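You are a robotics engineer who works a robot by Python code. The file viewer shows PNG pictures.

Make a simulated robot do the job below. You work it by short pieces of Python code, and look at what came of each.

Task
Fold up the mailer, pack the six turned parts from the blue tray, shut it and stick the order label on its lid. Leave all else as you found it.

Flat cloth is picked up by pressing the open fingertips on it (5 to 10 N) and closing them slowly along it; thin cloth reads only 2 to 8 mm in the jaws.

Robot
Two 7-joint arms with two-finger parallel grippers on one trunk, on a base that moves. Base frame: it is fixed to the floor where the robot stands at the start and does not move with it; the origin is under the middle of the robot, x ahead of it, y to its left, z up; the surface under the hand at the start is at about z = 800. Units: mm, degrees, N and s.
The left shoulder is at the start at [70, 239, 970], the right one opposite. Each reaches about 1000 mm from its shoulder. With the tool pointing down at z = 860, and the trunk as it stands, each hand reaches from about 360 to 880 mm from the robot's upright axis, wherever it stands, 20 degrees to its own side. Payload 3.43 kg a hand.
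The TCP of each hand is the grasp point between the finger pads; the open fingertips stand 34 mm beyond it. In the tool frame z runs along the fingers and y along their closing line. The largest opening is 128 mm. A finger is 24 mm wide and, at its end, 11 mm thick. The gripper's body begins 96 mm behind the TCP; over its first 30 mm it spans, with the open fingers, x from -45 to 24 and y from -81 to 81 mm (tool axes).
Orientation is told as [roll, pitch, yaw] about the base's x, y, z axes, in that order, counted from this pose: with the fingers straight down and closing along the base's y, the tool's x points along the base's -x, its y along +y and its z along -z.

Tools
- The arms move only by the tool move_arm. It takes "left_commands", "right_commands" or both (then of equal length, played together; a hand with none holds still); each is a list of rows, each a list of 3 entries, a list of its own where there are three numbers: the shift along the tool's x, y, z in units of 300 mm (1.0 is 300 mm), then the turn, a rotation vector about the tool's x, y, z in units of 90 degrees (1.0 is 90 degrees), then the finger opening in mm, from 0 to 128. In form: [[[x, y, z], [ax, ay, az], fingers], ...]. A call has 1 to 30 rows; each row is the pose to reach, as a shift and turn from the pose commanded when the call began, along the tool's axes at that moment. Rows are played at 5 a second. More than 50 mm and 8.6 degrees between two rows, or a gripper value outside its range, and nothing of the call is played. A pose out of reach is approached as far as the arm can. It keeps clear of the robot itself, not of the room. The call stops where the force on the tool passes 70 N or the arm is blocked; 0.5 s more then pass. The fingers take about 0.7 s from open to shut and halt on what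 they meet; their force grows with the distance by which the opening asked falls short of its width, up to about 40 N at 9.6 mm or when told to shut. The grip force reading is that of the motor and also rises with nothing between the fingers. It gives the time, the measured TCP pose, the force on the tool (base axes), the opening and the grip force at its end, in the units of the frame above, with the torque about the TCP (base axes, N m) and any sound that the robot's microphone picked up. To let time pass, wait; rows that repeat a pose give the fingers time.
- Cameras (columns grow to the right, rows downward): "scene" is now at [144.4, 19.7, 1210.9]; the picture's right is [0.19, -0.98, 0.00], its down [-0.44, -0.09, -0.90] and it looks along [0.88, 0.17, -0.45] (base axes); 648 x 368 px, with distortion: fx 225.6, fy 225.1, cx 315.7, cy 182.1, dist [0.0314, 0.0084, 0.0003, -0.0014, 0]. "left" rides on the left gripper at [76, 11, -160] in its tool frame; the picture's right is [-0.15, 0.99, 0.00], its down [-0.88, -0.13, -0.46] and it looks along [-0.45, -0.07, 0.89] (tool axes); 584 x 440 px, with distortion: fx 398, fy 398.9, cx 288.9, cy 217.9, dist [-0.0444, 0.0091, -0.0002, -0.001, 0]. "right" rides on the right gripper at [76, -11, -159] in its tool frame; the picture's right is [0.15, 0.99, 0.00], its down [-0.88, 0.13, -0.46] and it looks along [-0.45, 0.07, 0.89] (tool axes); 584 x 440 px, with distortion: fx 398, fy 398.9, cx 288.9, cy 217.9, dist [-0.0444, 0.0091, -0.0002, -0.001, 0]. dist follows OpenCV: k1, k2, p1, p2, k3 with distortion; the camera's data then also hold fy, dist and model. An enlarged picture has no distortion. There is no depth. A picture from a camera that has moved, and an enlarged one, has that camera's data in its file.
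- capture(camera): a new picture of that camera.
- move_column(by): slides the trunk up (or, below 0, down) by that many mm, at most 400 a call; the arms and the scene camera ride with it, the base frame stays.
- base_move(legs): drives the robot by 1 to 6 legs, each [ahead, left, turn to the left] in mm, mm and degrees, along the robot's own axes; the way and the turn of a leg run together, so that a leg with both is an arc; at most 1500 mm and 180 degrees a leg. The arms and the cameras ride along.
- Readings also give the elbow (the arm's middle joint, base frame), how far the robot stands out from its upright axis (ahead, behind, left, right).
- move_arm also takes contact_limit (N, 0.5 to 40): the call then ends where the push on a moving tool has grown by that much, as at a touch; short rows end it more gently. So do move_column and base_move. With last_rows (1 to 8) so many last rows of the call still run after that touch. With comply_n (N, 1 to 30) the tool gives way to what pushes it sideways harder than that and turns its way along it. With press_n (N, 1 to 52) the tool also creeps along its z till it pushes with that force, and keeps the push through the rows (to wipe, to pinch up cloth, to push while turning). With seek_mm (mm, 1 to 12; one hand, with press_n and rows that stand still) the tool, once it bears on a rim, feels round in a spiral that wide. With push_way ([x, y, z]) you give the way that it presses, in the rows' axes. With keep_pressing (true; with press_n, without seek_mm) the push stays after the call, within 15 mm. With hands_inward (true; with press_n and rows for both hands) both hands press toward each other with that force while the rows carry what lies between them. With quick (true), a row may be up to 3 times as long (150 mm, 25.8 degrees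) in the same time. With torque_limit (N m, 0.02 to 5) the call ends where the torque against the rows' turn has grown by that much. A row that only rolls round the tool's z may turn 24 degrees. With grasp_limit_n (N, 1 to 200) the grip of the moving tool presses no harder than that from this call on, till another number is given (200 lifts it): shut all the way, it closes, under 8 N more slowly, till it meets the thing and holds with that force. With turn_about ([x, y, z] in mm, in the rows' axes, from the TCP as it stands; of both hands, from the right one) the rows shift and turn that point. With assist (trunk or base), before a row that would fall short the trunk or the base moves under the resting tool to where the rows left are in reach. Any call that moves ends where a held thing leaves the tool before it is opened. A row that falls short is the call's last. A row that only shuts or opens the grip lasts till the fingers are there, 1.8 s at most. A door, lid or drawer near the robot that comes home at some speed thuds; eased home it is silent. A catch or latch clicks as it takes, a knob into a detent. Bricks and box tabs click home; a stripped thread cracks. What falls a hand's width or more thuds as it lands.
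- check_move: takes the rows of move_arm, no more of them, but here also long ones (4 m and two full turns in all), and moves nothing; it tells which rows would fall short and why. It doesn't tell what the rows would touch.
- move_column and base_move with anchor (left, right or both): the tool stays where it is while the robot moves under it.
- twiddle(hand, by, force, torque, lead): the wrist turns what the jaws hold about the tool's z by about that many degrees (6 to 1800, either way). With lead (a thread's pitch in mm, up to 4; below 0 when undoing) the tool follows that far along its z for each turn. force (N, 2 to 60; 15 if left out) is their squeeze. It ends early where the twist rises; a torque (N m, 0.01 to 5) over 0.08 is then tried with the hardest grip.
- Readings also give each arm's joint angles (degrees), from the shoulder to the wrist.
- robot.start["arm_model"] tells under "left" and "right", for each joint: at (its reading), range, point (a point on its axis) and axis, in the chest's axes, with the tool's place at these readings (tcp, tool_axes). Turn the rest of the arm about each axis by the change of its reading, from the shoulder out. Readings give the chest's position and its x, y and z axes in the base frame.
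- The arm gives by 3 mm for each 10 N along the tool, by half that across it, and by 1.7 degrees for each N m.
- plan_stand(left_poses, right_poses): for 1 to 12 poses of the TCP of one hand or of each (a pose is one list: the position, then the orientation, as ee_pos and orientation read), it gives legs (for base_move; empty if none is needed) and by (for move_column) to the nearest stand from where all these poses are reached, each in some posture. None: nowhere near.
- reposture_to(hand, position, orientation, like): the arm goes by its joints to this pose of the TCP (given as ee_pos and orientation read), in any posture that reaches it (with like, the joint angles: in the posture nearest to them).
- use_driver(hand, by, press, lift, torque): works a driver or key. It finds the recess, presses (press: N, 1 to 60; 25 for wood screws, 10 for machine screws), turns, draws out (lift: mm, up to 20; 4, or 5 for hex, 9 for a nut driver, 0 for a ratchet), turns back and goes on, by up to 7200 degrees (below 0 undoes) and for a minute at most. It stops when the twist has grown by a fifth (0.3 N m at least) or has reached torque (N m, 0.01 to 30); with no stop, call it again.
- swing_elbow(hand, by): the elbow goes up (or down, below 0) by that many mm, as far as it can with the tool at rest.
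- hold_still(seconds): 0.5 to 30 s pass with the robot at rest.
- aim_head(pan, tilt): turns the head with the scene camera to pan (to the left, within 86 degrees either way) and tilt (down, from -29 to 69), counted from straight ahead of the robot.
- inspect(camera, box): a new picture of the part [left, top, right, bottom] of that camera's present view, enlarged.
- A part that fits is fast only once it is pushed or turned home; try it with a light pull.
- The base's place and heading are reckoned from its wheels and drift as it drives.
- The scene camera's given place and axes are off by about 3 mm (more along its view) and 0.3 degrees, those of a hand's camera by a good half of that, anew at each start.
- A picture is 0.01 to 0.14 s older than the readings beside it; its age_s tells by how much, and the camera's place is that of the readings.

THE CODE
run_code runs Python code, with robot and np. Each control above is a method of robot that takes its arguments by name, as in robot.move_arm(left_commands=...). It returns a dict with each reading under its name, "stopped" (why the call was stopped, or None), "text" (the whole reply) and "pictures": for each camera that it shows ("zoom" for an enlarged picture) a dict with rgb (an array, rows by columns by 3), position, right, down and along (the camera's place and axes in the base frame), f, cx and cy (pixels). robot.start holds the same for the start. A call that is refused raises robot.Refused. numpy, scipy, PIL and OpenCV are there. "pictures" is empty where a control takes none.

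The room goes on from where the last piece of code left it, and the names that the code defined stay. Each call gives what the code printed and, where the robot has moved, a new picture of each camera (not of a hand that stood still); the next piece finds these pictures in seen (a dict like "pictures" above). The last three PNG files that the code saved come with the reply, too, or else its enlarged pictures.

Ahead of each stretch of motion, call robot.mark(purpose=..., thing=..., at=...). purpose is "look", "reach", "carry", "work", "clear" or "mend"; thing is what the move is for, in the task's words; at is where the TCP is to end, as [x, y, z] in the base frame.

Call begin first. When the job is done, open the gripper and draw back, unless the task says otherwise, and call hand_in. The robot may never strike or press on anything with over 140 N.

Request:
begin()

```text
The code runs in /workdir/runs/start0.
t: 0.0
left_ee_pos: [402.7, 429.3, 1006.9]
left_orientation: [-0.1, 0.1, 0.0]
left_ft_force: [-0.3, 0.1, -0.3]
left_torque: [-0.05, 0.0, -0.02]
left_opening: 127.8
left_grasp_force: 0.1
left_joint angles: [137.2, 71.9, -98.8, 115.8, 120.4, -115.3, 49.7]
left_elbow: [185.5, 634.5, 1086.8]
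right_ee_pos: [622.1, 2.7, 1067.5]
right_orientation: [-0.1, 0.2, 0.0]
right_ft_force: [0.1, 0.3, -1.1]
right_torque: [0.01, -0.02, -0.01]
right_opening: 128.1
right_grasp_force: 0.1
right_joint angles: [114.5, 6.3, -75.6, 63.1, -74.4, 115.2, -116.5]
right_elbow: [458.0, -256.6, 1156.8]
trunk travel left (down, up): [-450.0, 490.0]
robot x, y, heading: [-0.8, -2.1, -0.0]
stands out: [678.0, 299.0, 715.0, 335.0]
chest position: [3.4, 1.3, 969.3]
chest axes: [[1.0, 0.0, -0.0036], [0.0, 1.0, -0.0018], [0.0036, 0.0018, 1.0]]
head pan, tilt: [11.0, 26.3]
at 0 s; pictures: scene, right, left
```

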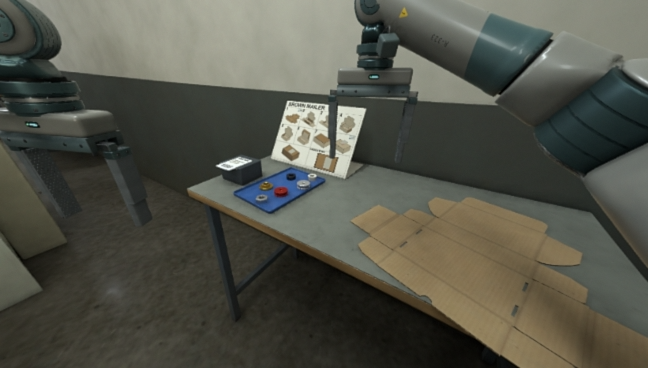

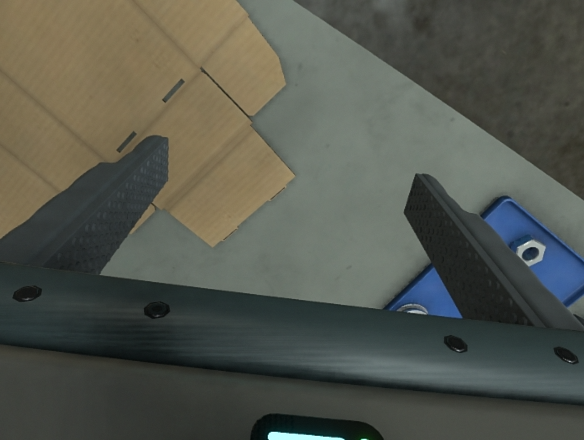

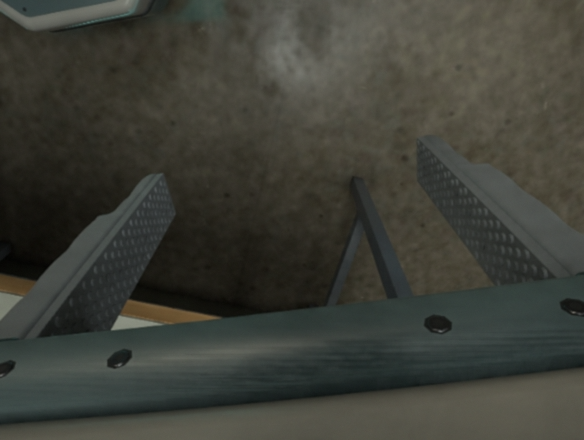

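```python
print(robot.start.keys())
print({k:v for k,v in robot.start['pictures']['scene'].items() if k!='rgb'})
print(robot.start['arm_model'])
r=robot.inspect(camera='scene', box=[265,90,375,185])
print(r['text'])
r=robot.inspect(camera='scene', box=[200,140,340,220])
r=robot.inspect(camera='scene', box=[340,180,648,368])
```

```text
dict_keys(['stopped', 'text', 't', 'left_ee_pos', 'left_orientation', 'left_ft_force', 'left_torque', 'left_opening', 'left_grasp_force', 'left_joint angles', 'left_elbow', 'right_ee_pos', 'right_orientation', 'right_ft_force', 'right_torque', 'right_opening', 'right_grasp_force', 'right_joint angles', 'right_elbow', 'trunk travel left (down, up)', 'robot x, y, heading', 'stands out', 'chest position', 'chest axes', 'head pan, tilt', 'pictures', 'arm_model'])
{'position': array([ 144.4,   19.7, 1210.9]), 'right': array([ 0.1908, -0.9816,  0.0011]), 'down': array([-0.4375, -0.086 , -0.8951]), 'along': array([ 0.8787,  0.1703, -0.4459]), 'f': 225.6, 'cx': 315.7, 'cy': 182.1, 'fy': 225.1, 'dist': array([ 0.0314,  0.0084,  0.0003, -0.0014,  0.    ]), 'model': 'radial', 'age_s': 0.046}
{'left': {'at': [137.23, 71.93, -98.78, 115.83, 120.45, -115.3, 49.72], 'range': [[-66.0, 170.0], [-23.0, 147.0], [-147.0, 147.0], [2.0, 144.0], [-164.0, 164.0], [-115.0, 115.0], [-172.0, 172.0]], 'point': [[66.5, 161.5, 0.9], [66.5, 237.7, 1.0], [93.4, 359.8, 30.6], [180.8, 634.7, 118.8], [260.2, 583.9, 180.2], [393.4, 425.7, 278.4], [393.8, 425.9, 223.4]], 'axis': [[0.0, -1.0, -0.0018], [-0.7365, -0.0012, 0.6764], [-0.2098, -0.9503, -0.2301], [0.6297, 0.0488, -0.7753], [-0.5819, 0.6909, -0.4291], [-0.7628, -0.6466, -0.0066], [-0.0063, -0.0027, 1.0]], 'slides': [False, False, False, False, False, False, False], 'tcp': [394.9, 426.4, 42.4], 'tool_axes': [[-1.0,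 -0.0001, -0.0063], [-0.0001, 1.0, 0.0027], [0.0063, 0.0027, -1.0]]}, 'right': {'at': [114.45, 6.26, -75.59, 63.14, -74.4, 115.18, -116.49], 'range': [[-66.0, 170.0], [-23.0, 147.0], [-147.0, 147.0], [2.0, 144.0], [-164.0, 164.0], [-115.0, 115.0], [-172.0, 172.0]], 'point': [[66.5, -165.1, 0.3], [66.5, -241.2, 0.2], [182.6, -255.3, 53.4], [453.2, -256.9, 186.6], [522.9, -187.1, 241.0], [614.7, -2.0, 339.4], [615.0, -1.9, 284.4]], 'axis': [[0.0, -1.0, -0.0018], [0.4173, 0.0017, -0.9088], [0.9034, -0.1098, 0.4146], [-0.4288, -0.249, 0.8684], [0.4011, 0.8089, 0.43], [-0.895, 0.4461, -0.0043], [0.0061, 0.0026, -1.0]], 'slides': [False, False, False, False, False, False, False], 'tcp': [616.1, -1.4, 103.4], 'tool_axes': [[-1.0, 0.0001, -0.0061], [0.0001, 1.0, 0.0026], [0.0061, 0.0026, -1.0]]}}
3.93 times; it has an f, cx and cy of its own
at 0 s; pictures: 002_zoom.png, 003_zoom.png, 004_zoom.png
```

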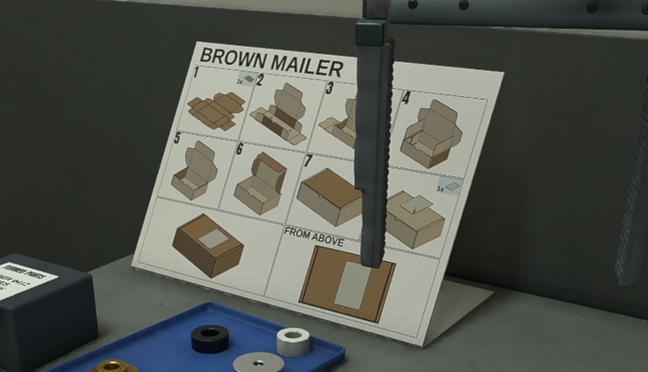

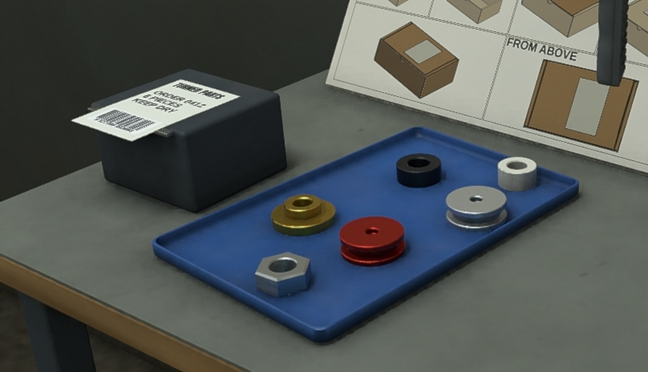

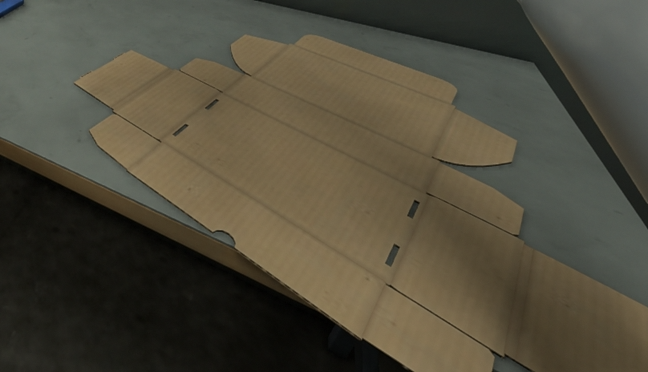

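```python
r=robot.inspect(camera='scene', box=[278,100,338,136])
r=robot.inspect(camera='scene', box=[272,118,332,154])
r=robot.inspect(camera='scene', box=[305,105,365,141])
```

```text
at 0 s; pictures: 005_zoom.png, 006_zoom.png, 007_zoom.png
```

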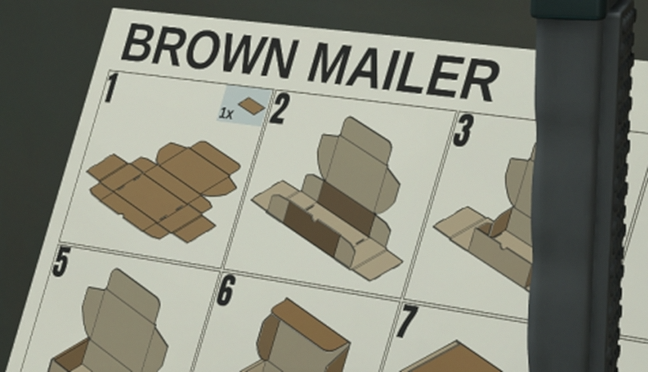

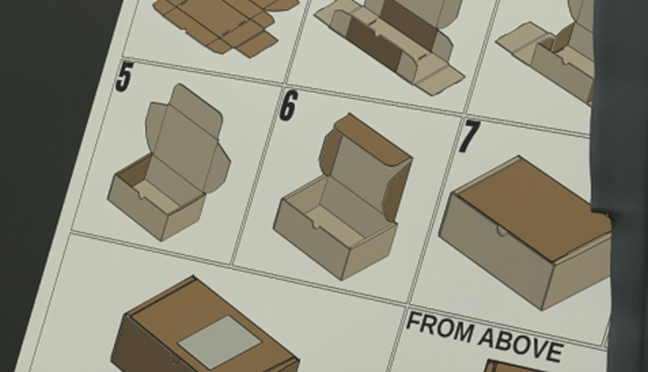

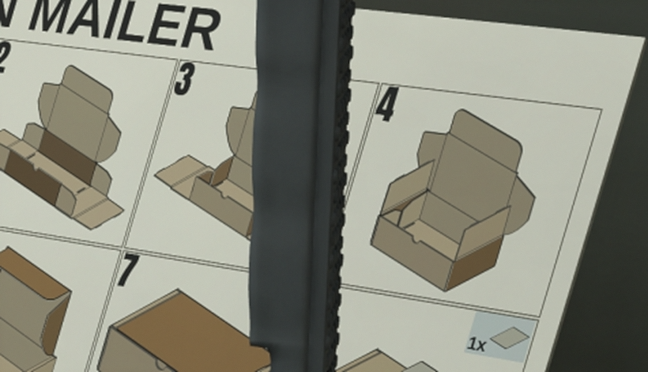

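```python
import cv2, numpy as np
from PIL import Image
from scipy.spatial.transform import Rotation as Rot
np.set_printoptions(precision=1, suppress=True)
def KD(p):
    K=np.array([[p['f'],0,p['cx']],[0,p.get('fy',p['f']),p['cy']],[0,0,1.]])
    d=np.array(p['dist'],float) if p.get('dist') is not None else np.zeros(5)
    return K,d
def Rc(p): return np.array([p['right'],p['down'],p['along']],float)
def ray(p,uv):
    K,d=KD(p)
    n=cv2.undistortPointsIter(np.array([[uv]],float),K,d,None,None,(3,100,1e-9))[0,0]
    v=Rc(p).T@np.array([n[0],n[1],1.]); return v/np.linalg.norm(v)
def onz(p,uv,z):
    v=ray(p,uv); o=np.array(p['position'],float); return o+v*(z-o[2])/v[2]
def proj(p,P):
    K,d=KD(p); P=np.atleast_2d(np.array(P,float))
    c=(P-np.array(p['position']))@Rc(p).T
    z=np.where(c[:,2]>1,c[:,2],np.nan)
    x=c[:,0]/z;y=c[:,1]/z;r2=x*x+y*y
    k=1+d[0]*r2+d[1]*r2**2+d[4]*r2**3
    xd=x*k+2*d[2]*x*y+d[3]*(r2+2*x*x); yd=y*k+d[2]*(r2+2*y*y)+2*d[3]*x*y
    return np.stack([K[0,0]*xd+K[0,2],K[1,1]*yd+K[1,2]],1)
def tri(obs):
    A=np.zeros((3,3));b=np.zeros(3)
    for p,uv in obs:
        v=ray(p,uv);M=np.eye(3)-np.outer(v,v);A+=M;b+=M@np.array(p['position'])
    X=np.linalg.solve(A,b)
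    return X,[float(np.linalg.norm(np.cross(X-np.array(p['position']),ray(p,uv)))) for p,uv in obs]
def ortho(p,z,x0,x1,y0,y1,s=1.0,grid=50):
    xs=np.arange(x1,x0,-1/s);ys=np.arange(y1,y0,-1/s)
    X,Y=np.meshgrid(xs,ys,indexing='ij')
    uv=np.nan_to_num(proj(p,np.stack([X.ravel(),Y.ravel(),np.full(X.size,z)],1)),nan=-10).astype(np.float32).reshape(X.shape+(2,))
    im=cv2.remap(np.ascontiguousarray(p['rgb']),uv[...,0],uv[...,1],cv2.INTER_CUBIC)
    if grid:
        for x in range(int(np.ceil(x0/grid))*grid,int(x1),grid):
            r=int((x1-x)*s); cv2.line(im,(0,r),(8,r),(255,255,0),1); cv2.putText(im,str(x),(10,r+4),0,0.35,(255,255,0),1)
        for y in range(int(np.ceil(y0/grid))*grid,int(y1),grid):
            c=int((y1-y)*s); cv2.line(im,(c,0),(c,8),(255,255,0),1); cv2.putText(im,str(y),(c-12,20),0,0.35,(255,255,0),1)
    return im
def save(im,name): Image.fromarray(im).save(name)
P0=robot.start['pictures']
save(ortho(P0['scene'],800,100,1200,-700,600,0.8,100),'o_scene.png')
save(ortho(P0['right'],800,300,800,-350,300,1.4),'o_right.png')
```

```text
at 0 s; pictures: o_scene.png, o_right.png
```

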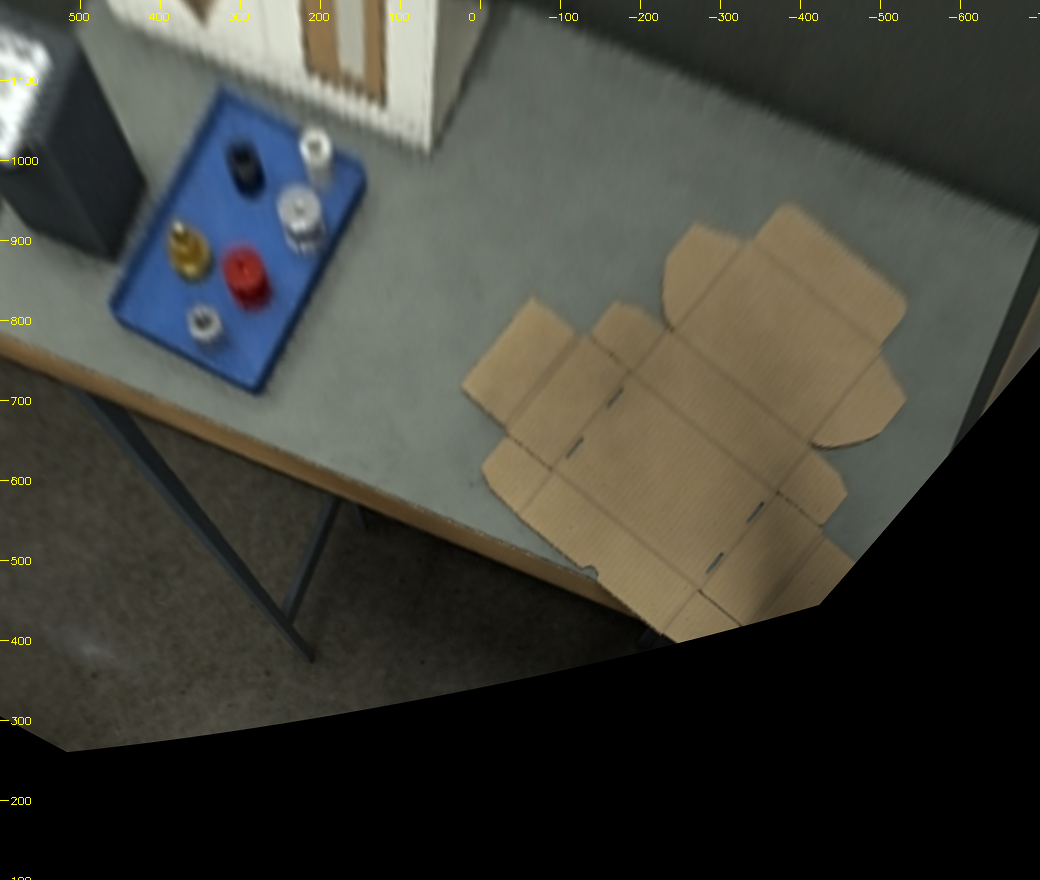

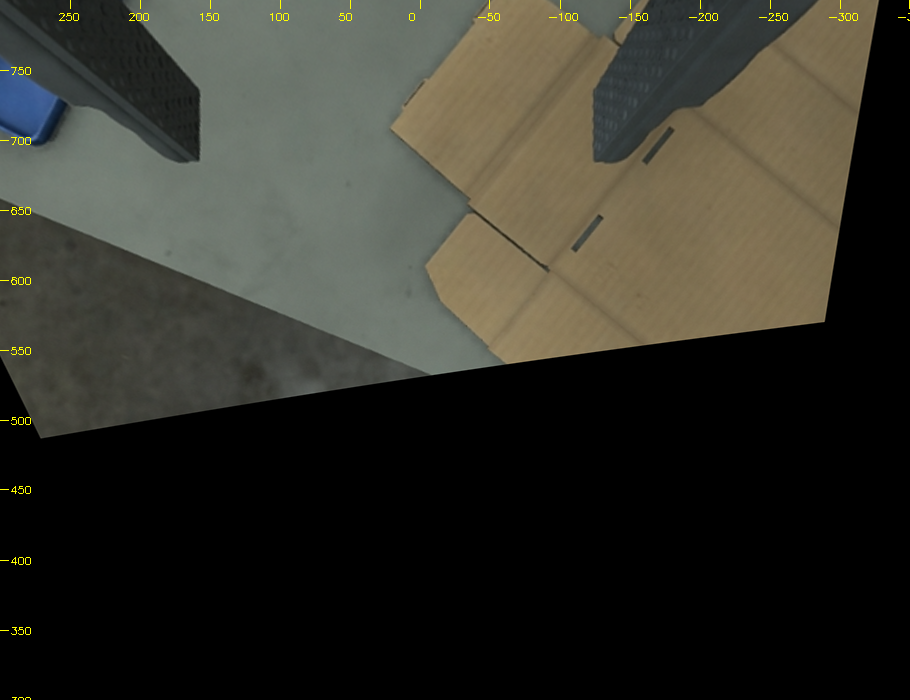

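```python
robot.mark(purpose='look', thing='mailer blank', at=[622,3,1067])
r=robot.aim_head(pan=-30, tilt=42)
print(r['text'])
S1=robot.capture(camera='scene')['pictures']['scene']
save(ortho(S1,800,150,1050,-750,150,1.1,100),'o_scene.png')
```

```text
t: 1.5
left_ee_pos: [403.0, 429.2, 1006.7]
left_orientation: [-0.1, 0.1, 0.0]
left_ft_force: [-0.3, -0.4, -0.1]
left_torque: [-0.04, 0.03, 0.03]
left_opening: 127.8
left_grasp_force: 0.1
left_joint angles: [137.2, 71.9, -98.8, 115.8, 120.5, -115.3, 49.7]
left_elbow: [183.5, 637.2, 1085.2]
right_ee_pos: [621.9, 2.7, 1067.6]
right_orientation: [-0.1, 0.2, 0.0]
right_ft_force: [0.7, -0.2, -0.3]
right_torque: [0.01, -0.02, 0.0]
right_opening: 128.1
right_grasp_force: 0.1
right_joint angles: [114.5, 6.2, -75.6, 63.1, -74.4, 115.3, -116.5]
right_elbow: [458.0, -256.6, 1156.8]
trunk travel left (down, up): [-450.0, 490.0]
robot x, y, heading: [-0.8, -2.1, -0.0]
stands out: [678.0, 299.0, 715.0, 335.0]
chest position: [3.4, 1.3, 969.3]
chest axes: [[1.0, 0.0, -0.0036], [0.0, 1.0, -0.0018], [0.0036, 0.0018, 1.0]]
head pan, tilt: [-29.9, 41.9]
at 1 s; pictures: scene, o_scene.png
```

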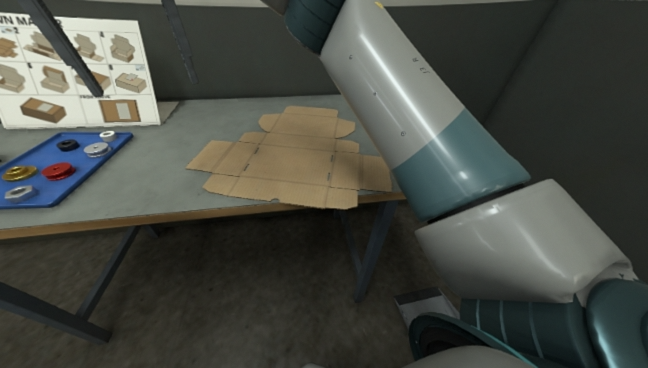

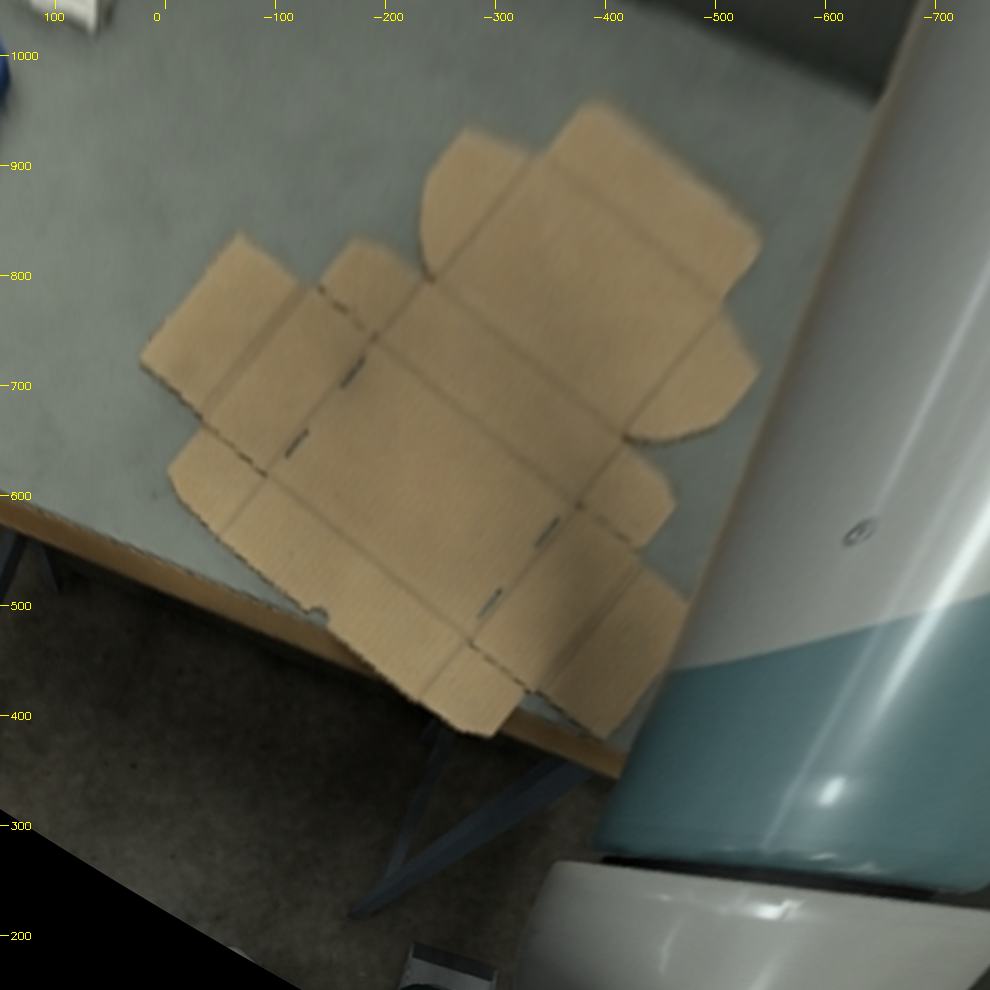

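```python
Z1=robot.inspect(camera='scene', box=[180,95,300,215])['pictures']['zoom']
Z2=robot.inspect(camera='scene', box=[285,95,405,215])['pictures']['zoom']
Z3=robot.inspect(camera='scene', box=[0,20,170,135])['pictures']['zoom']
print({k:v for k,v in Z1.items() if k!='rgb'}, Z1['rgb'].shape)
```

```text
{'position': array([ 126.8,  -39.6, 1186.9]), 'right': array([-0.5, -0.9,  0. ]), 'down': array([-0.6,  0.3, -0.7]), 'along': array([ 0.6, -0.4, -0.7]), 'f': 700.9, 'cx': 555.8, 'cy': 269.8, 'age_s': 0.033} (372, 648, 3)
at 1 s; pictures: 011_zoom.png, 012_zoom.png, 013_zoom.png
```

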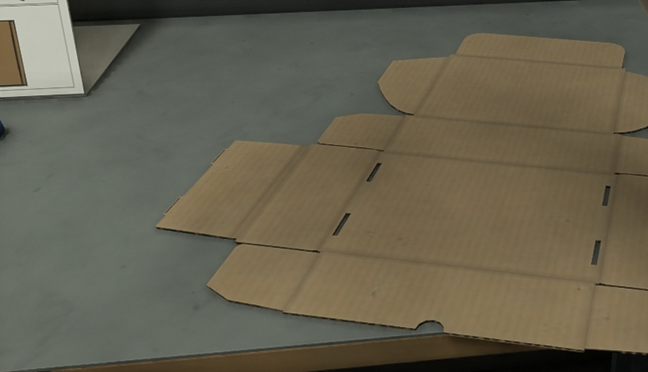

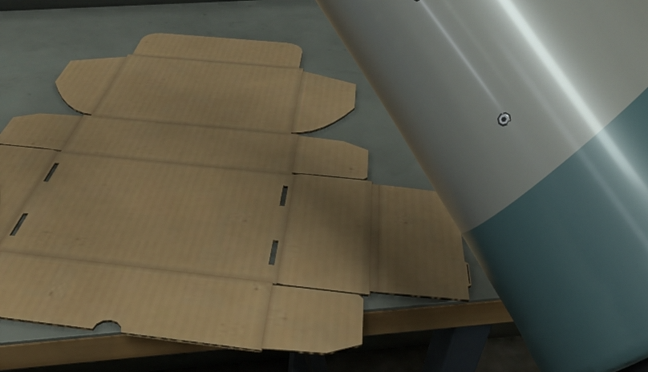

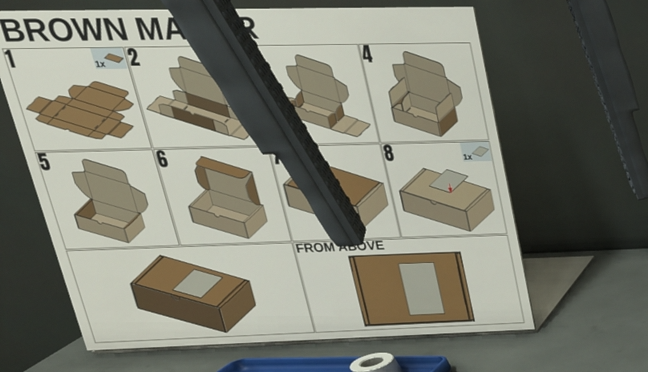

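```python
R0=robot.capture(camera='right')['pictures']['right']
for n,a,b in [('inner front corner',(295,177),(156,228)),('inner back corner',(214,247),(236,141)),('slot1 mid',(173.5,90.5),(341.5,224)),('slot2 mid',(126.5,142),(374,172)),('ear corner',(286,84),(207,285)),('base FL',(201,68),(320,251)),('ear c2',(251,119),(238,244))]:
    print(n,tri([(R0,a),(Z1,b)]))
ZR=robot.inspect(camera='right', box=[100,20,320,260])['pictures']['zoom']
Z4=robot.inspect(camera='scene', box=[184,135,254,205])['pictures']['zoom']
Z5=robot.inspect(camera='scene', box=[325,135,405,215])['pictures']['zoom']
```

```text
inner front corner (array([706.9,  21.7, 808.2]), [0.5827834063034221, 0.582783406303437])
inner back corner (array([809.7, -64.5, 812.5]), [1.4036631282380179, 1.4036631282379937])
slot1 mid (array([ 631.4, -117. ,  809.6]), [0.6653570531766818, 0.6653570531767024])
slot2 mid (array([ 693. , -167.1,  809.9]), [1.099507649251676, 1.0995076492517613])
ear corner (array([608.5,  -3.2, 809.5]), [0.07274948965895439, 0.07274948965894117])
base FL (array([605.6, -90.5, 809.1]), [0.9428461568227057, 0.9428461568226517])
ear c2 (array([649.2, -34.6, 808.8]), [0.10999111308317525, 0.1099911130831931])
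at 1 s; pictures: 015_zoom.png, 016_zoom.png, 017_zoom.png
```

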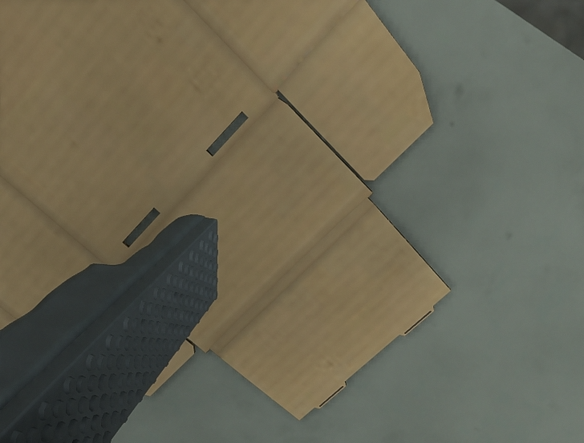

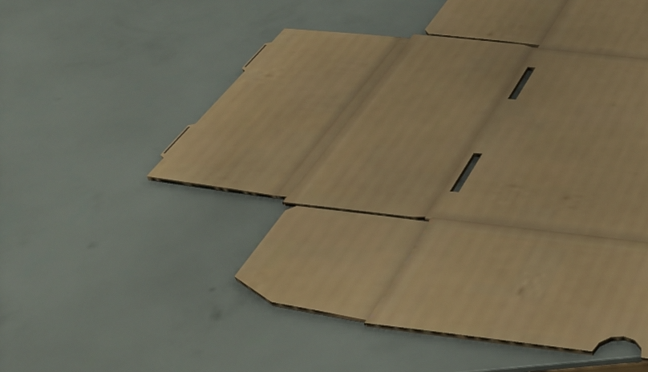

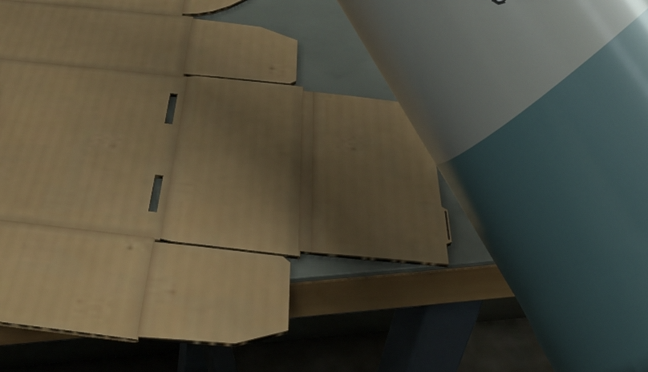

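```python
def ortho_f(ps,z,O,ang,u0,u1,v0,v1,s=1.0,grid=50,lines=False):
    # frame: v = ahead (rot ang from x), u = to the right
    a=np.radians(ang); ev=np.array([np.cos(a),np.sin(a)]); eu=np.array([np.sin(a),-np.cos(a)])
    us=u0+(np.arange(int((u1-u0)*s)))/s; vs=v1-(np.arange(int((v1-v0)*s)))/s
    V,U=np.meshgrid(vs,us,indexing='ij')
    XY=np.array(O[:2])+U.reshape(-1,1)*eu+V.reshape(-1,1)*ev
    P=np.c_[XY,np.full(len(XY),z)]
    im=np.zeros(U.shape+(3,),np.uint8)
    for p in (ps if isinstance(ps,list) else [ps]):
        uv=np.nan_to_num(proj(p,P),nan=-10).astype(np.float32).reshape(U.shape+(2,))
        h,w=p['rgb'].shape[:2]
        m=(uv[...,0]>1)&(uv[...,0]<w-2)&(uv[...,1]>1)&(uv[...,1]<h-2)
        t=cv2.remap(np.ascontiguousarray(p['rgb']),uv[...,0],uv[...,1],cv2.INTER_CUBIC)
        im[m]=t[m]
    if grid:
        for x in range(int(np.ceil(v0/grid))*grid,int(v1),grid):
            r=int((v1-x)*s); cv2.line(im,(0,r),(im.shape[1] if lines else 8,r),(255,255,0),1); cv2.putText(im,str(x),(10,r+4),0,0.35,(255,255,0),1)
        for y in range(int(np.ceil(u0/grid))*grid,int(u1),grid):
            c=int((y-u0)*s); cv2.line(im,(c,0),(c,im.shape[0] if lines else 8),(255,255,0),1); cv2.putText(im,str(y),(c-12,20),0,0.35,(255,255,0),1)
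    return im
def zoom(cam,box): return robot.inspect(camera=cam,box=[int(b) for b in box])['pictures']['zoom']
tiles=[zoom('scene',[x,y,x+75,y+43]) for y in (98,134,170) for x in (180,240,300,350)]
im=ortho_f([S1]+tiles,809,[595,-228],-39.5,-340,340,-220,420,1.7,50)
save(im,'o_blank.png')
```

```text
at 1 s; pictures: o_blank.png
```

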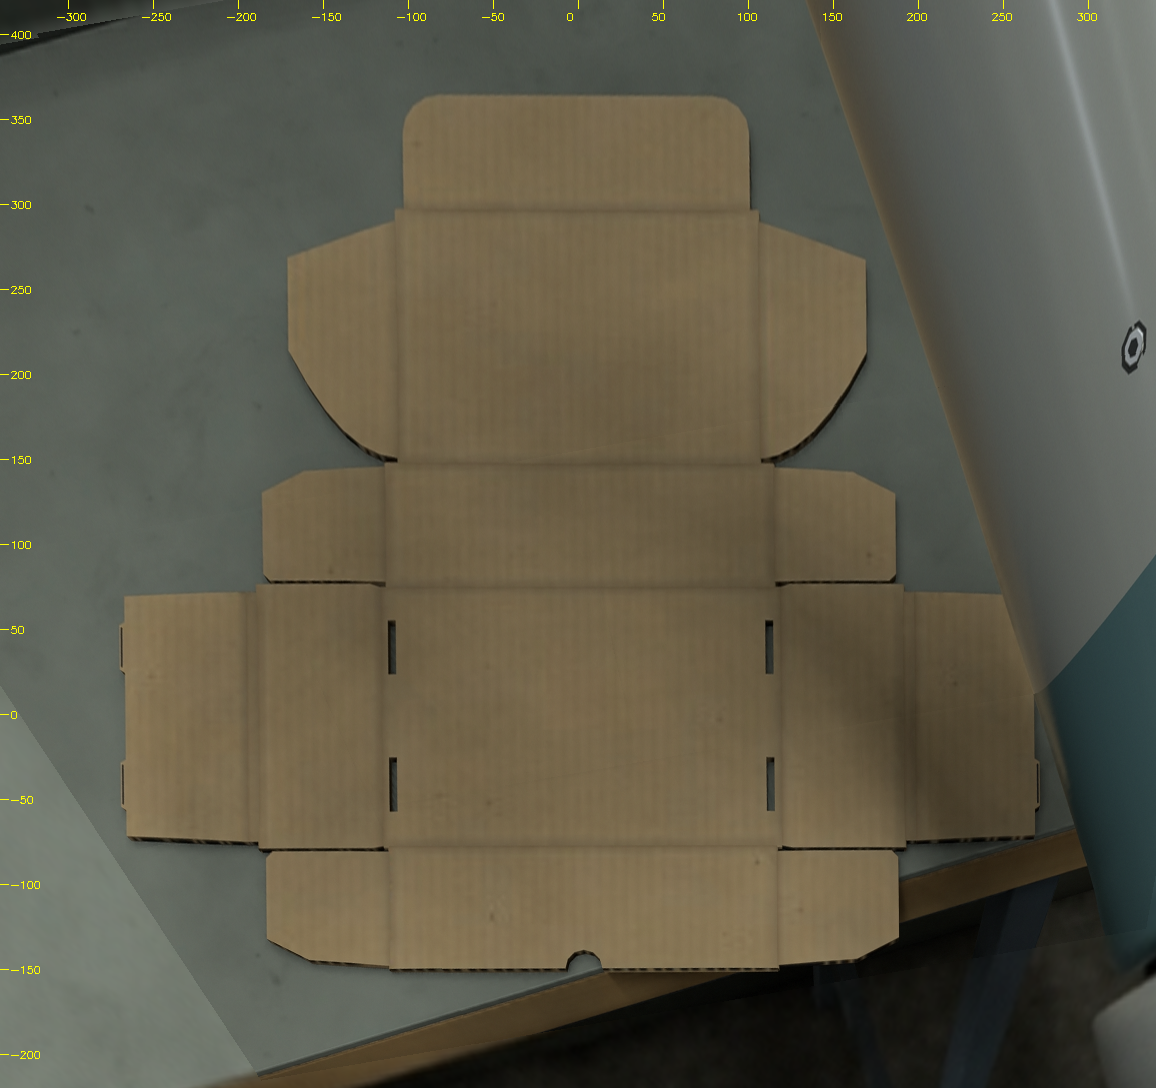

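```python
S0=P0['scene']
def f(p,l,z):
    for n,uv in l: print(n,onz(p,uv,z))
f(S0,[('front-left corner',(187,190)),('far right corner',(590,212)),('right edge',(620,246)),('right edge2',(646,276)),('far edge',(400,173)),('front edge',(300,240)),('front edge2',(400,284))],806)
f(S1,[('front e1',(10,228)),('front e2',(150,215)),('front e3',(398,193)),('far1',(200,99)),('far2',(338,95))],806)
f(S1,[('leg right',(358,301)),('leg left',(108,342)),('base corner',(394,296)),('base c2',(438,287)),('floor corner',(470,155)),('wall/floor',(620,240))],0)
f(R0,[('edge a',(295,0)),('edge b',(583,204))],806)
big=cv2.resize(S1['rgb'],None,fx=2,fy=2,interpolation=cv2.INTER_CUBIC)
big=np.clip((big/255.)**0.55*255,0,255).astype(np.uint8)
save(big,'s1big.png')
big=cv2.resize(S0['rgb'],None,fx=2,fy=2,interpolation=cv2.INTER_CUBIC)
big=np.clip((big/255.)**0.6*255,0,255).astype(np.uint8)
save(big,'s0big.png')
```

```text
front-left corner [785.6 630.3 806. ]
far right corner [ 903.3 -688.3  806. ]
right edge [ 740.9 -628.1  806. ]
right edge2 [ 642.9 -589.6  806. ]
far edge [1101.2 -170.1  806. ]
front edge [595.8 149.3 806. ]
front edge2 [504.9 -91.1 806. ]
front e1 [668.8 325.2 806. ]
front e2 [575.6 106.2 806. ]
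front e3 [ 360.9 -402.6  806. ]
far1 [1176.  -92.  806.]
far2 [ 938.2 -620.7  806. ]
leg right [ 402.2 -443.5    0. ]
leg left [819.8 575.1   0. ]
base corner [ 332.5 -614.8    0. ]
base c2 [ 255.5 -843.4    0. ]
floor corner [  895.1 -2080.3     0. ]
wall/floor [  -50.5 -1989.4     0. ]
edge a [532.1  -5.7 806. ]
edge b [690.  367.7 806. ]
at 1 s; pictures: s1big.png, s0big.png
```

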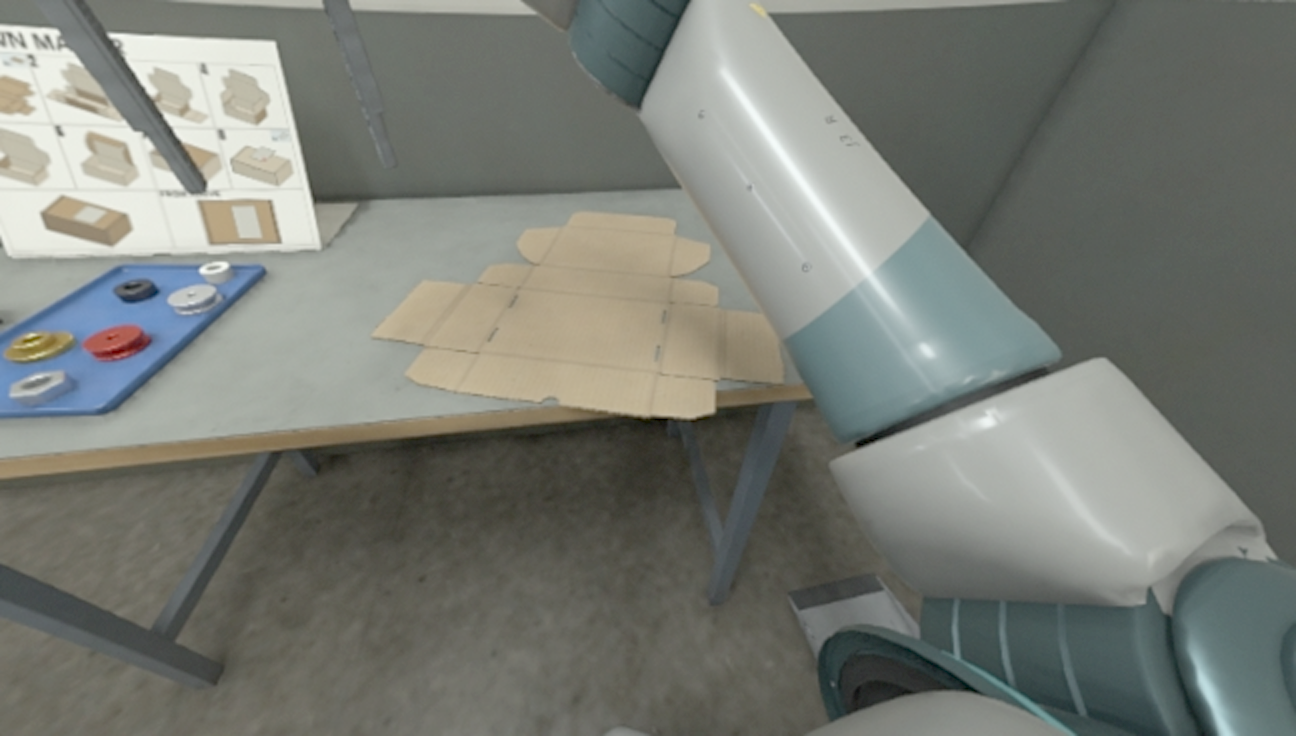

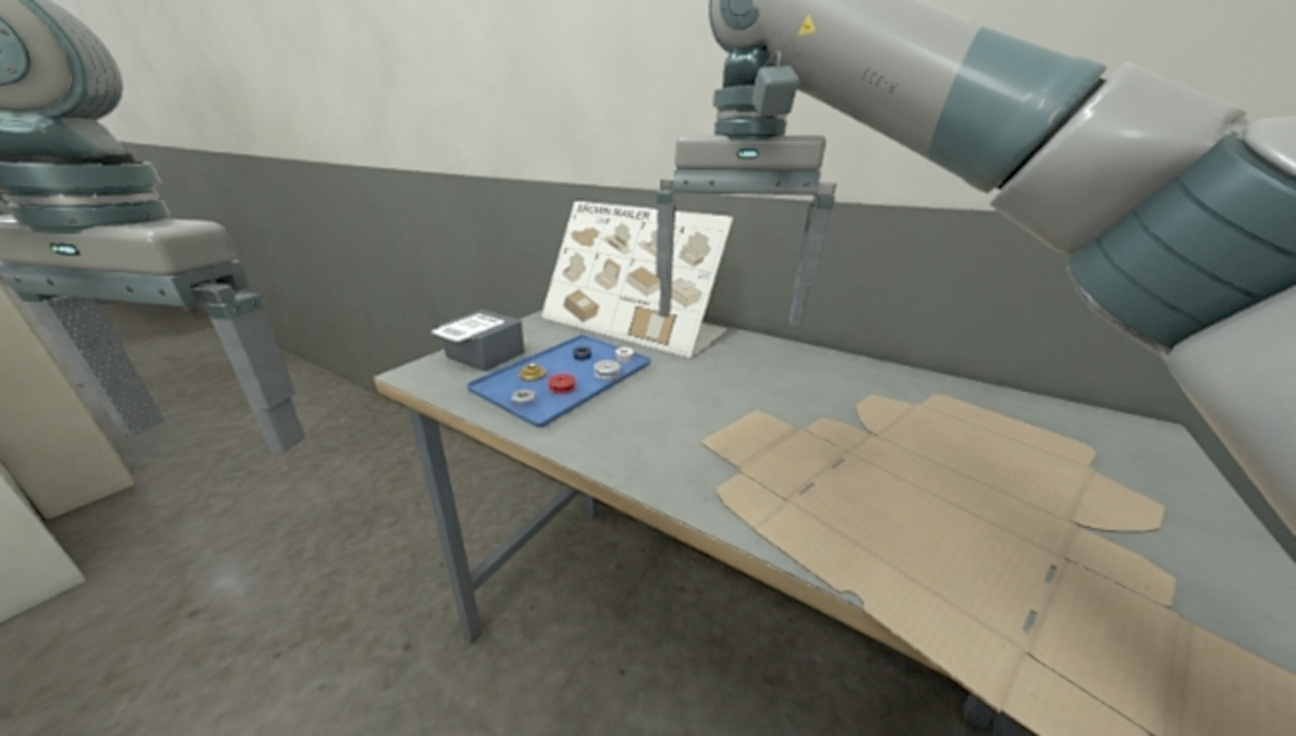

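```python
Zb=zoom('scene',[290,255,490,368])
im=np.clip((Zb['rgb']/255.)**0.55*255,0,255).astype(np.uint8); save(im,'bin.png')
Zg=zoom('scene',[310,40,440,170])
L0=robot.capture(camera='left')['pictures']['left']
for z in (0,150,250,300,350,400): print(z,onz(S1,(394,296),z),onz(S1,(438,287),z),onz(S1,(413,328),z), onz(S1,(315,365),z))
for z in (100,200,300): print(z,[onz(L0,uv,z) for uv in [(0,10),(25,30),(120,27),(150,5)]])
```

```text
0 [ 332.5 -614.8    0. ] [ 255.5 -843.4    0. ] [ 191.  -589.8    0. ] [ 298.  -140.4    0. ]
150 [ 306.5 -542.1  150. ] [ 239.2 -741.8  150. ] [ 182.9 -520.3  150. ] [ 276.3 -127.6  150. ]
250 [ 289.2 -493.6  250. ] [ 228.4 -674.1  250. ] [ 177.5 -473.9  250. ] [ 261.9 -119.1  250. ]
300 [ 280.5 -469.4  300. ] [ 223.  -640.2  300. ] [ 174.8 -450.7  300. ] [ 254.7 -114.9  300. ]
350 [ 271.8 -445.2  350. ] [ 217.6 -606.3  350. ] [ 172.  -427.6  350. ] [ 247.5 -110.6  350. ]
400 [ 263.2 -420.9  400. ] [ 212.1 -572.5  400. ] [ 169.3 -404.4  400. ] [ 240.3 -106.4  400. ]
100 [array([ 201.5, -253.1,  100. ]), array([ 254. , -210.7,  100. ]), array([286.4,  26.8, 100. ]), array([251.5, 114.1, 100. ])]
200 [array([ 213.2, -188. ,  200. ]), array([ 260.7, -149.6,  200. ]), array([290.1,  65.7, 200. ]), array([258.5, 144.8, 200. ])]
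300 [array([ 224.9, -122.9,  300. ]), array([267.5, -88.4, 300. ]), array([293.8, 104.5, 300. ]), array([265.5, 175.5, 300. ])]
at 1 s; pictures: bin.png
```

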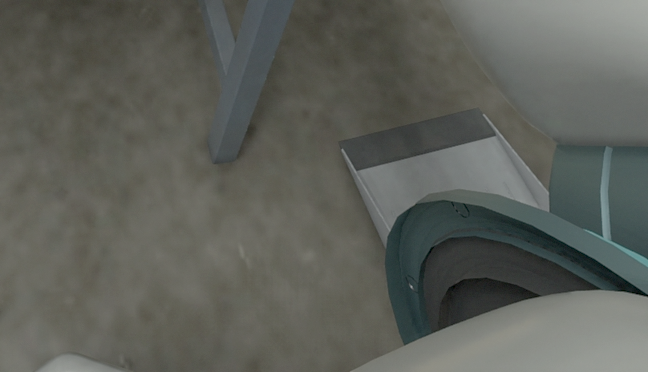

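```python
from scipy.optimize import least_squares
AM=robot.start['arm_model']
def fk_c(h,q):
    m=AM[h]; R=np.eye(3); t=np.zeros(3); pts=[]
    for i in range(7):
        a=np.array(m['axis'][i],float); a/=np.linalg.norm(a); p=np.array(m['point'][i],float)
        pts.append(R@p+t)
        Ri=Rot.from_rotvec(a*np.radians(q[i]-m['at'][i])).as_matrix()
        t=t+R@(p-Ri@p); R=R@Ri
    TA=np.array(m['tool_axes'],float).T
    return R@np.array(m['tcp'])+t, R@TA, np.array(pts)
R_DOWN=np.diag([-1.,1,-1])
def ori2R(o): return Rot.from_euler('xyz',o,degrees=True).as_matrix()@R_DOWN
def R2ori(R): return Rot.from_matrix(R@R_DOWN.T).as_euler('xyz',degrees=True)
st=robot.start
CA=np.array(st['chest axes']).T; CP=np.array(st['chest position'])
for h in ('left','right'):
    p,R,pts=fk_c(h,st[h+'_joint angles'])
    print(h,CA@p+CP,R2ori(CA@R),CA@pts[3]+CP, np.linalg.norm(pts[3]-pts[1]),np.linalg.norm(pts[5]-pts[3]),np.linalg.norm(pts[5]-p))
def ik_c(h,p,R,q0,w=0.02,margin=3):
    m=AM[h]; lo=np.array(m['range'])[:,0]+margin; hi=np.array(m['range'])[:,1]-margin
    q0=np.clip(q0,lo+1e-3,hi-1e-3)
    def res(q):
        a,b,_=fk_c(h,q)
        return np.r_[a-p,300*Rot.from_matrix(b@R.T).as_rotvec(),w*(q-q0)]
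    s=least_squares(res,q0,bounds=(lo,hi),max_nfev=60)
    return s.x,np.linalg.norm(s.fun[:3]),np.degrees(np.linalg.norm(s.fun[3:6])/300)
# table frame: X ahead (into the table), Y left, origin at its front right corner
TH=-23.1; TO=np.array([333.,-470,0]); RT=Rot.from_euler('z',TH,degrees=True).as_matrix()
def T2W(p): return RT@np.array(p,float)+TO
def W2T(p): return RT.T@(np.array(p,float)-TO)
print(W2T([593,-228,809]),W2T([0,0,0]))
for n,uv,z in [('nut',(261.5,198),822),('red',(281,189.5),825),('brass',(265.5,184.5),822),('black',(291,175),825),('alu',(303,183),825),('white',(312,175),825),('label',(233,163),860)]:
    print(n,W2T(onz(S0,uv,z)))
print(robot.check_move.__doc__, robot.plan_stand.__doc__)
```

```text
left [ 398.8  427.8 1009.4] [ 0.1 -0.1  0. ] [ 184.8  636.1 1086.4] 429.5932128932687 338.15960859589694 236.00580501731557
right [ 620.1   -0.5 1071. ] [ 0.1 -0.2 -0.1] [ 457.1 -255.6 1155.1] 429.5676208015705 338.2367514035101 236.00491520395474
[144.2 324.6 809. ] [-490.7  301.7    0. ]
nut [ 78.3 897.4 822. ]
red [156.5 879.9 825. ]
brass [157.7 959.  822. ]
black [273.3 930.5 825. ]
alu [242.5 846.  825. ]
white [321.7 859.5 825. ]
label [ 172.3 1156.6  860. ]
None None
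at 1 s; pictures: none, as the robot has not moved
```

```python
def Rz(a): return Rot.from_euler('z',a,degrees=True).as_matrix()
def Ry(a): return Rot.from_euler('y',a,degrees=True).as_matrix()
def Rx(a): return Rot.from_euler('x',a,degrees=True).as_matrix()
def H(R=np.eye(3),p=(0,0,0)):
    M=np.eye(4); M[:3,:3]=R; M[:3,3]=p; return M
inv=np.linalg.inv
def Rt(z,x):
    z=np.array(z,float); z/=np.linalg.norm(z); x=np.array(x,float); x-=z*(x@z); x/=np.linalg.norm(x)
    return np.c_[x,np.cross(z,x),z]
def tipH(p,R): return H(R,np.array(p,float)-34*R[:,2])      # pose from the fingertip point
def about(p,axis,deg):
    R=Rot.from_rotvec(np.array(axis,float)/np.linalg.norm(axis)*np.radians(deg)).as_matrix(); p=np.array(p,float)
    return H(R,p-R@p)
LAST=dict(robot.start)
def upd(r):
    for k,v in r.items():
        if k not in('pictures',): LAST[k]=v
    return r
def cur(h): return H(ori2R(LAST[h+'_orientation']),LAST[h+'_ee_pos'])
def row(C,M,g):
    D=inv(C)@M
    return [list(map(float,D[:3,3]/300)),list(map(float,Rot.from_matrix(D[:3,:3]).as_rotvec()/(np.pi/2))),float(np.clip(g,0,128))]
def lerp(A,B,t):
    rv=Rot.from_matrix(A[:3,:3].T@B[:3,:3]).as_rotvec()
    return H(A[:3,:3]@Rot.from_rotvec(rv*t).as_matrix(),A[:3,3]*(1-t)+B[:3,3]*t)
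def dist(A,B): return np.linalg.norm(A[:3,3]-B[:3,3]),np.degrees(Rot.from_matrix(A[:3,:3].T@B[:3,:3]).magnitude())
ZT=806.
TW=H(RT,TO+[0,0,ZT])          # table frame (z=0 on the table top) in the base frame
def robH(): x,y,a=LAST['robot x, y, heading']; return H(Rz(a),[x,y,0])
def chk(h,poses,M=np.eye(4)):
    C=cur(h); r=robot.check_move(**{h+'_commands':[row(C,M@P,60) for P in poses]}); return r['text']
B0=H(Rz(-15.8),[144,325,0]); B1=H(Rz(0),[45,140,0])
G_fe=tipH([-116,-155,1.5],Rt([1,0,0],[0,1,0]))
G_be=tipH([114,-155,1.5],Rt([0,1,0],[1,0,0]))
def virt(X,Y,dz): # maps table-frame poses into the present robot frame as if the robot stood at X,Y
    return robH()@H(p=[0,0,-dz])@inv(H(p=[X,Y,-ZT]))
for X,Y,dz in [(-600,220,150),(-560,220,150),(-600,220,250)]:
    M=virt(X,Y,dz)
    mid=H(Rz(-50)@Ry(-45)@R_DOWN,[-80,200,160])
    ps=[mid,B0@H(p=[-50,0,0])@G_fe,B0@G_fe,B1@G_fe]+[B1@about([-76.5,0,2],[0,1,0],a)@G_fe for a in (30,60,90,120,90)]
    ps+=[H(p=[0,-30,80])@ps[-1], B1@H(p=[-60,-70,60])@tipH([114,-155,1.5],Rt([0.3,1,-0.8],[1,0,0])),B1@H(p=[0,-50,0])@G_be,B1@G_be]+[B1@about([76.5,0,2],[0,1,0],-a)@G_be for a in (40,80,120)]
    print(X,Y,dz,chk('right',ps,M))
```

```text
-600 220 150 right hand would fall short: row 2, 3, 4, 5, 6, 7, 11, 12, 13, 14, 15, 16 (row 2: joint 2, 6 at its end (1 is at the shoulder); short by 33.0 mm and 19.0 degrees; another posture of the arm reaches the last pose; with assist the robot looks for a place from which the rows are in reach)
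-560 220 150 right hand would fall short: row 2, 3, 4, 5, 6, 7, 8, 11, 12, 13, 14, 15, 16 (row 2: joint 2, 6 at its end (1 is at the shoulder); short by 48.0 mm and 28.0 degrees; another posture of the arm reaches the last pose; with assist the robot looks for a place from which the rows are in reach)
-600 220 250 right hand would fall short: row 2, 3, 4, 5, 6, 11, 12, 13, 14, 15, 16 (row 2: joint 3, 6 at its end (1 is at the shoulder); short by 42.0 mm and 24.0 degrees; the last pose is in reach with the trunk moved by -50.0 mm; with assist the robot looks for a place from which the rows are in reach)
at 1 s; pictures: scene
```

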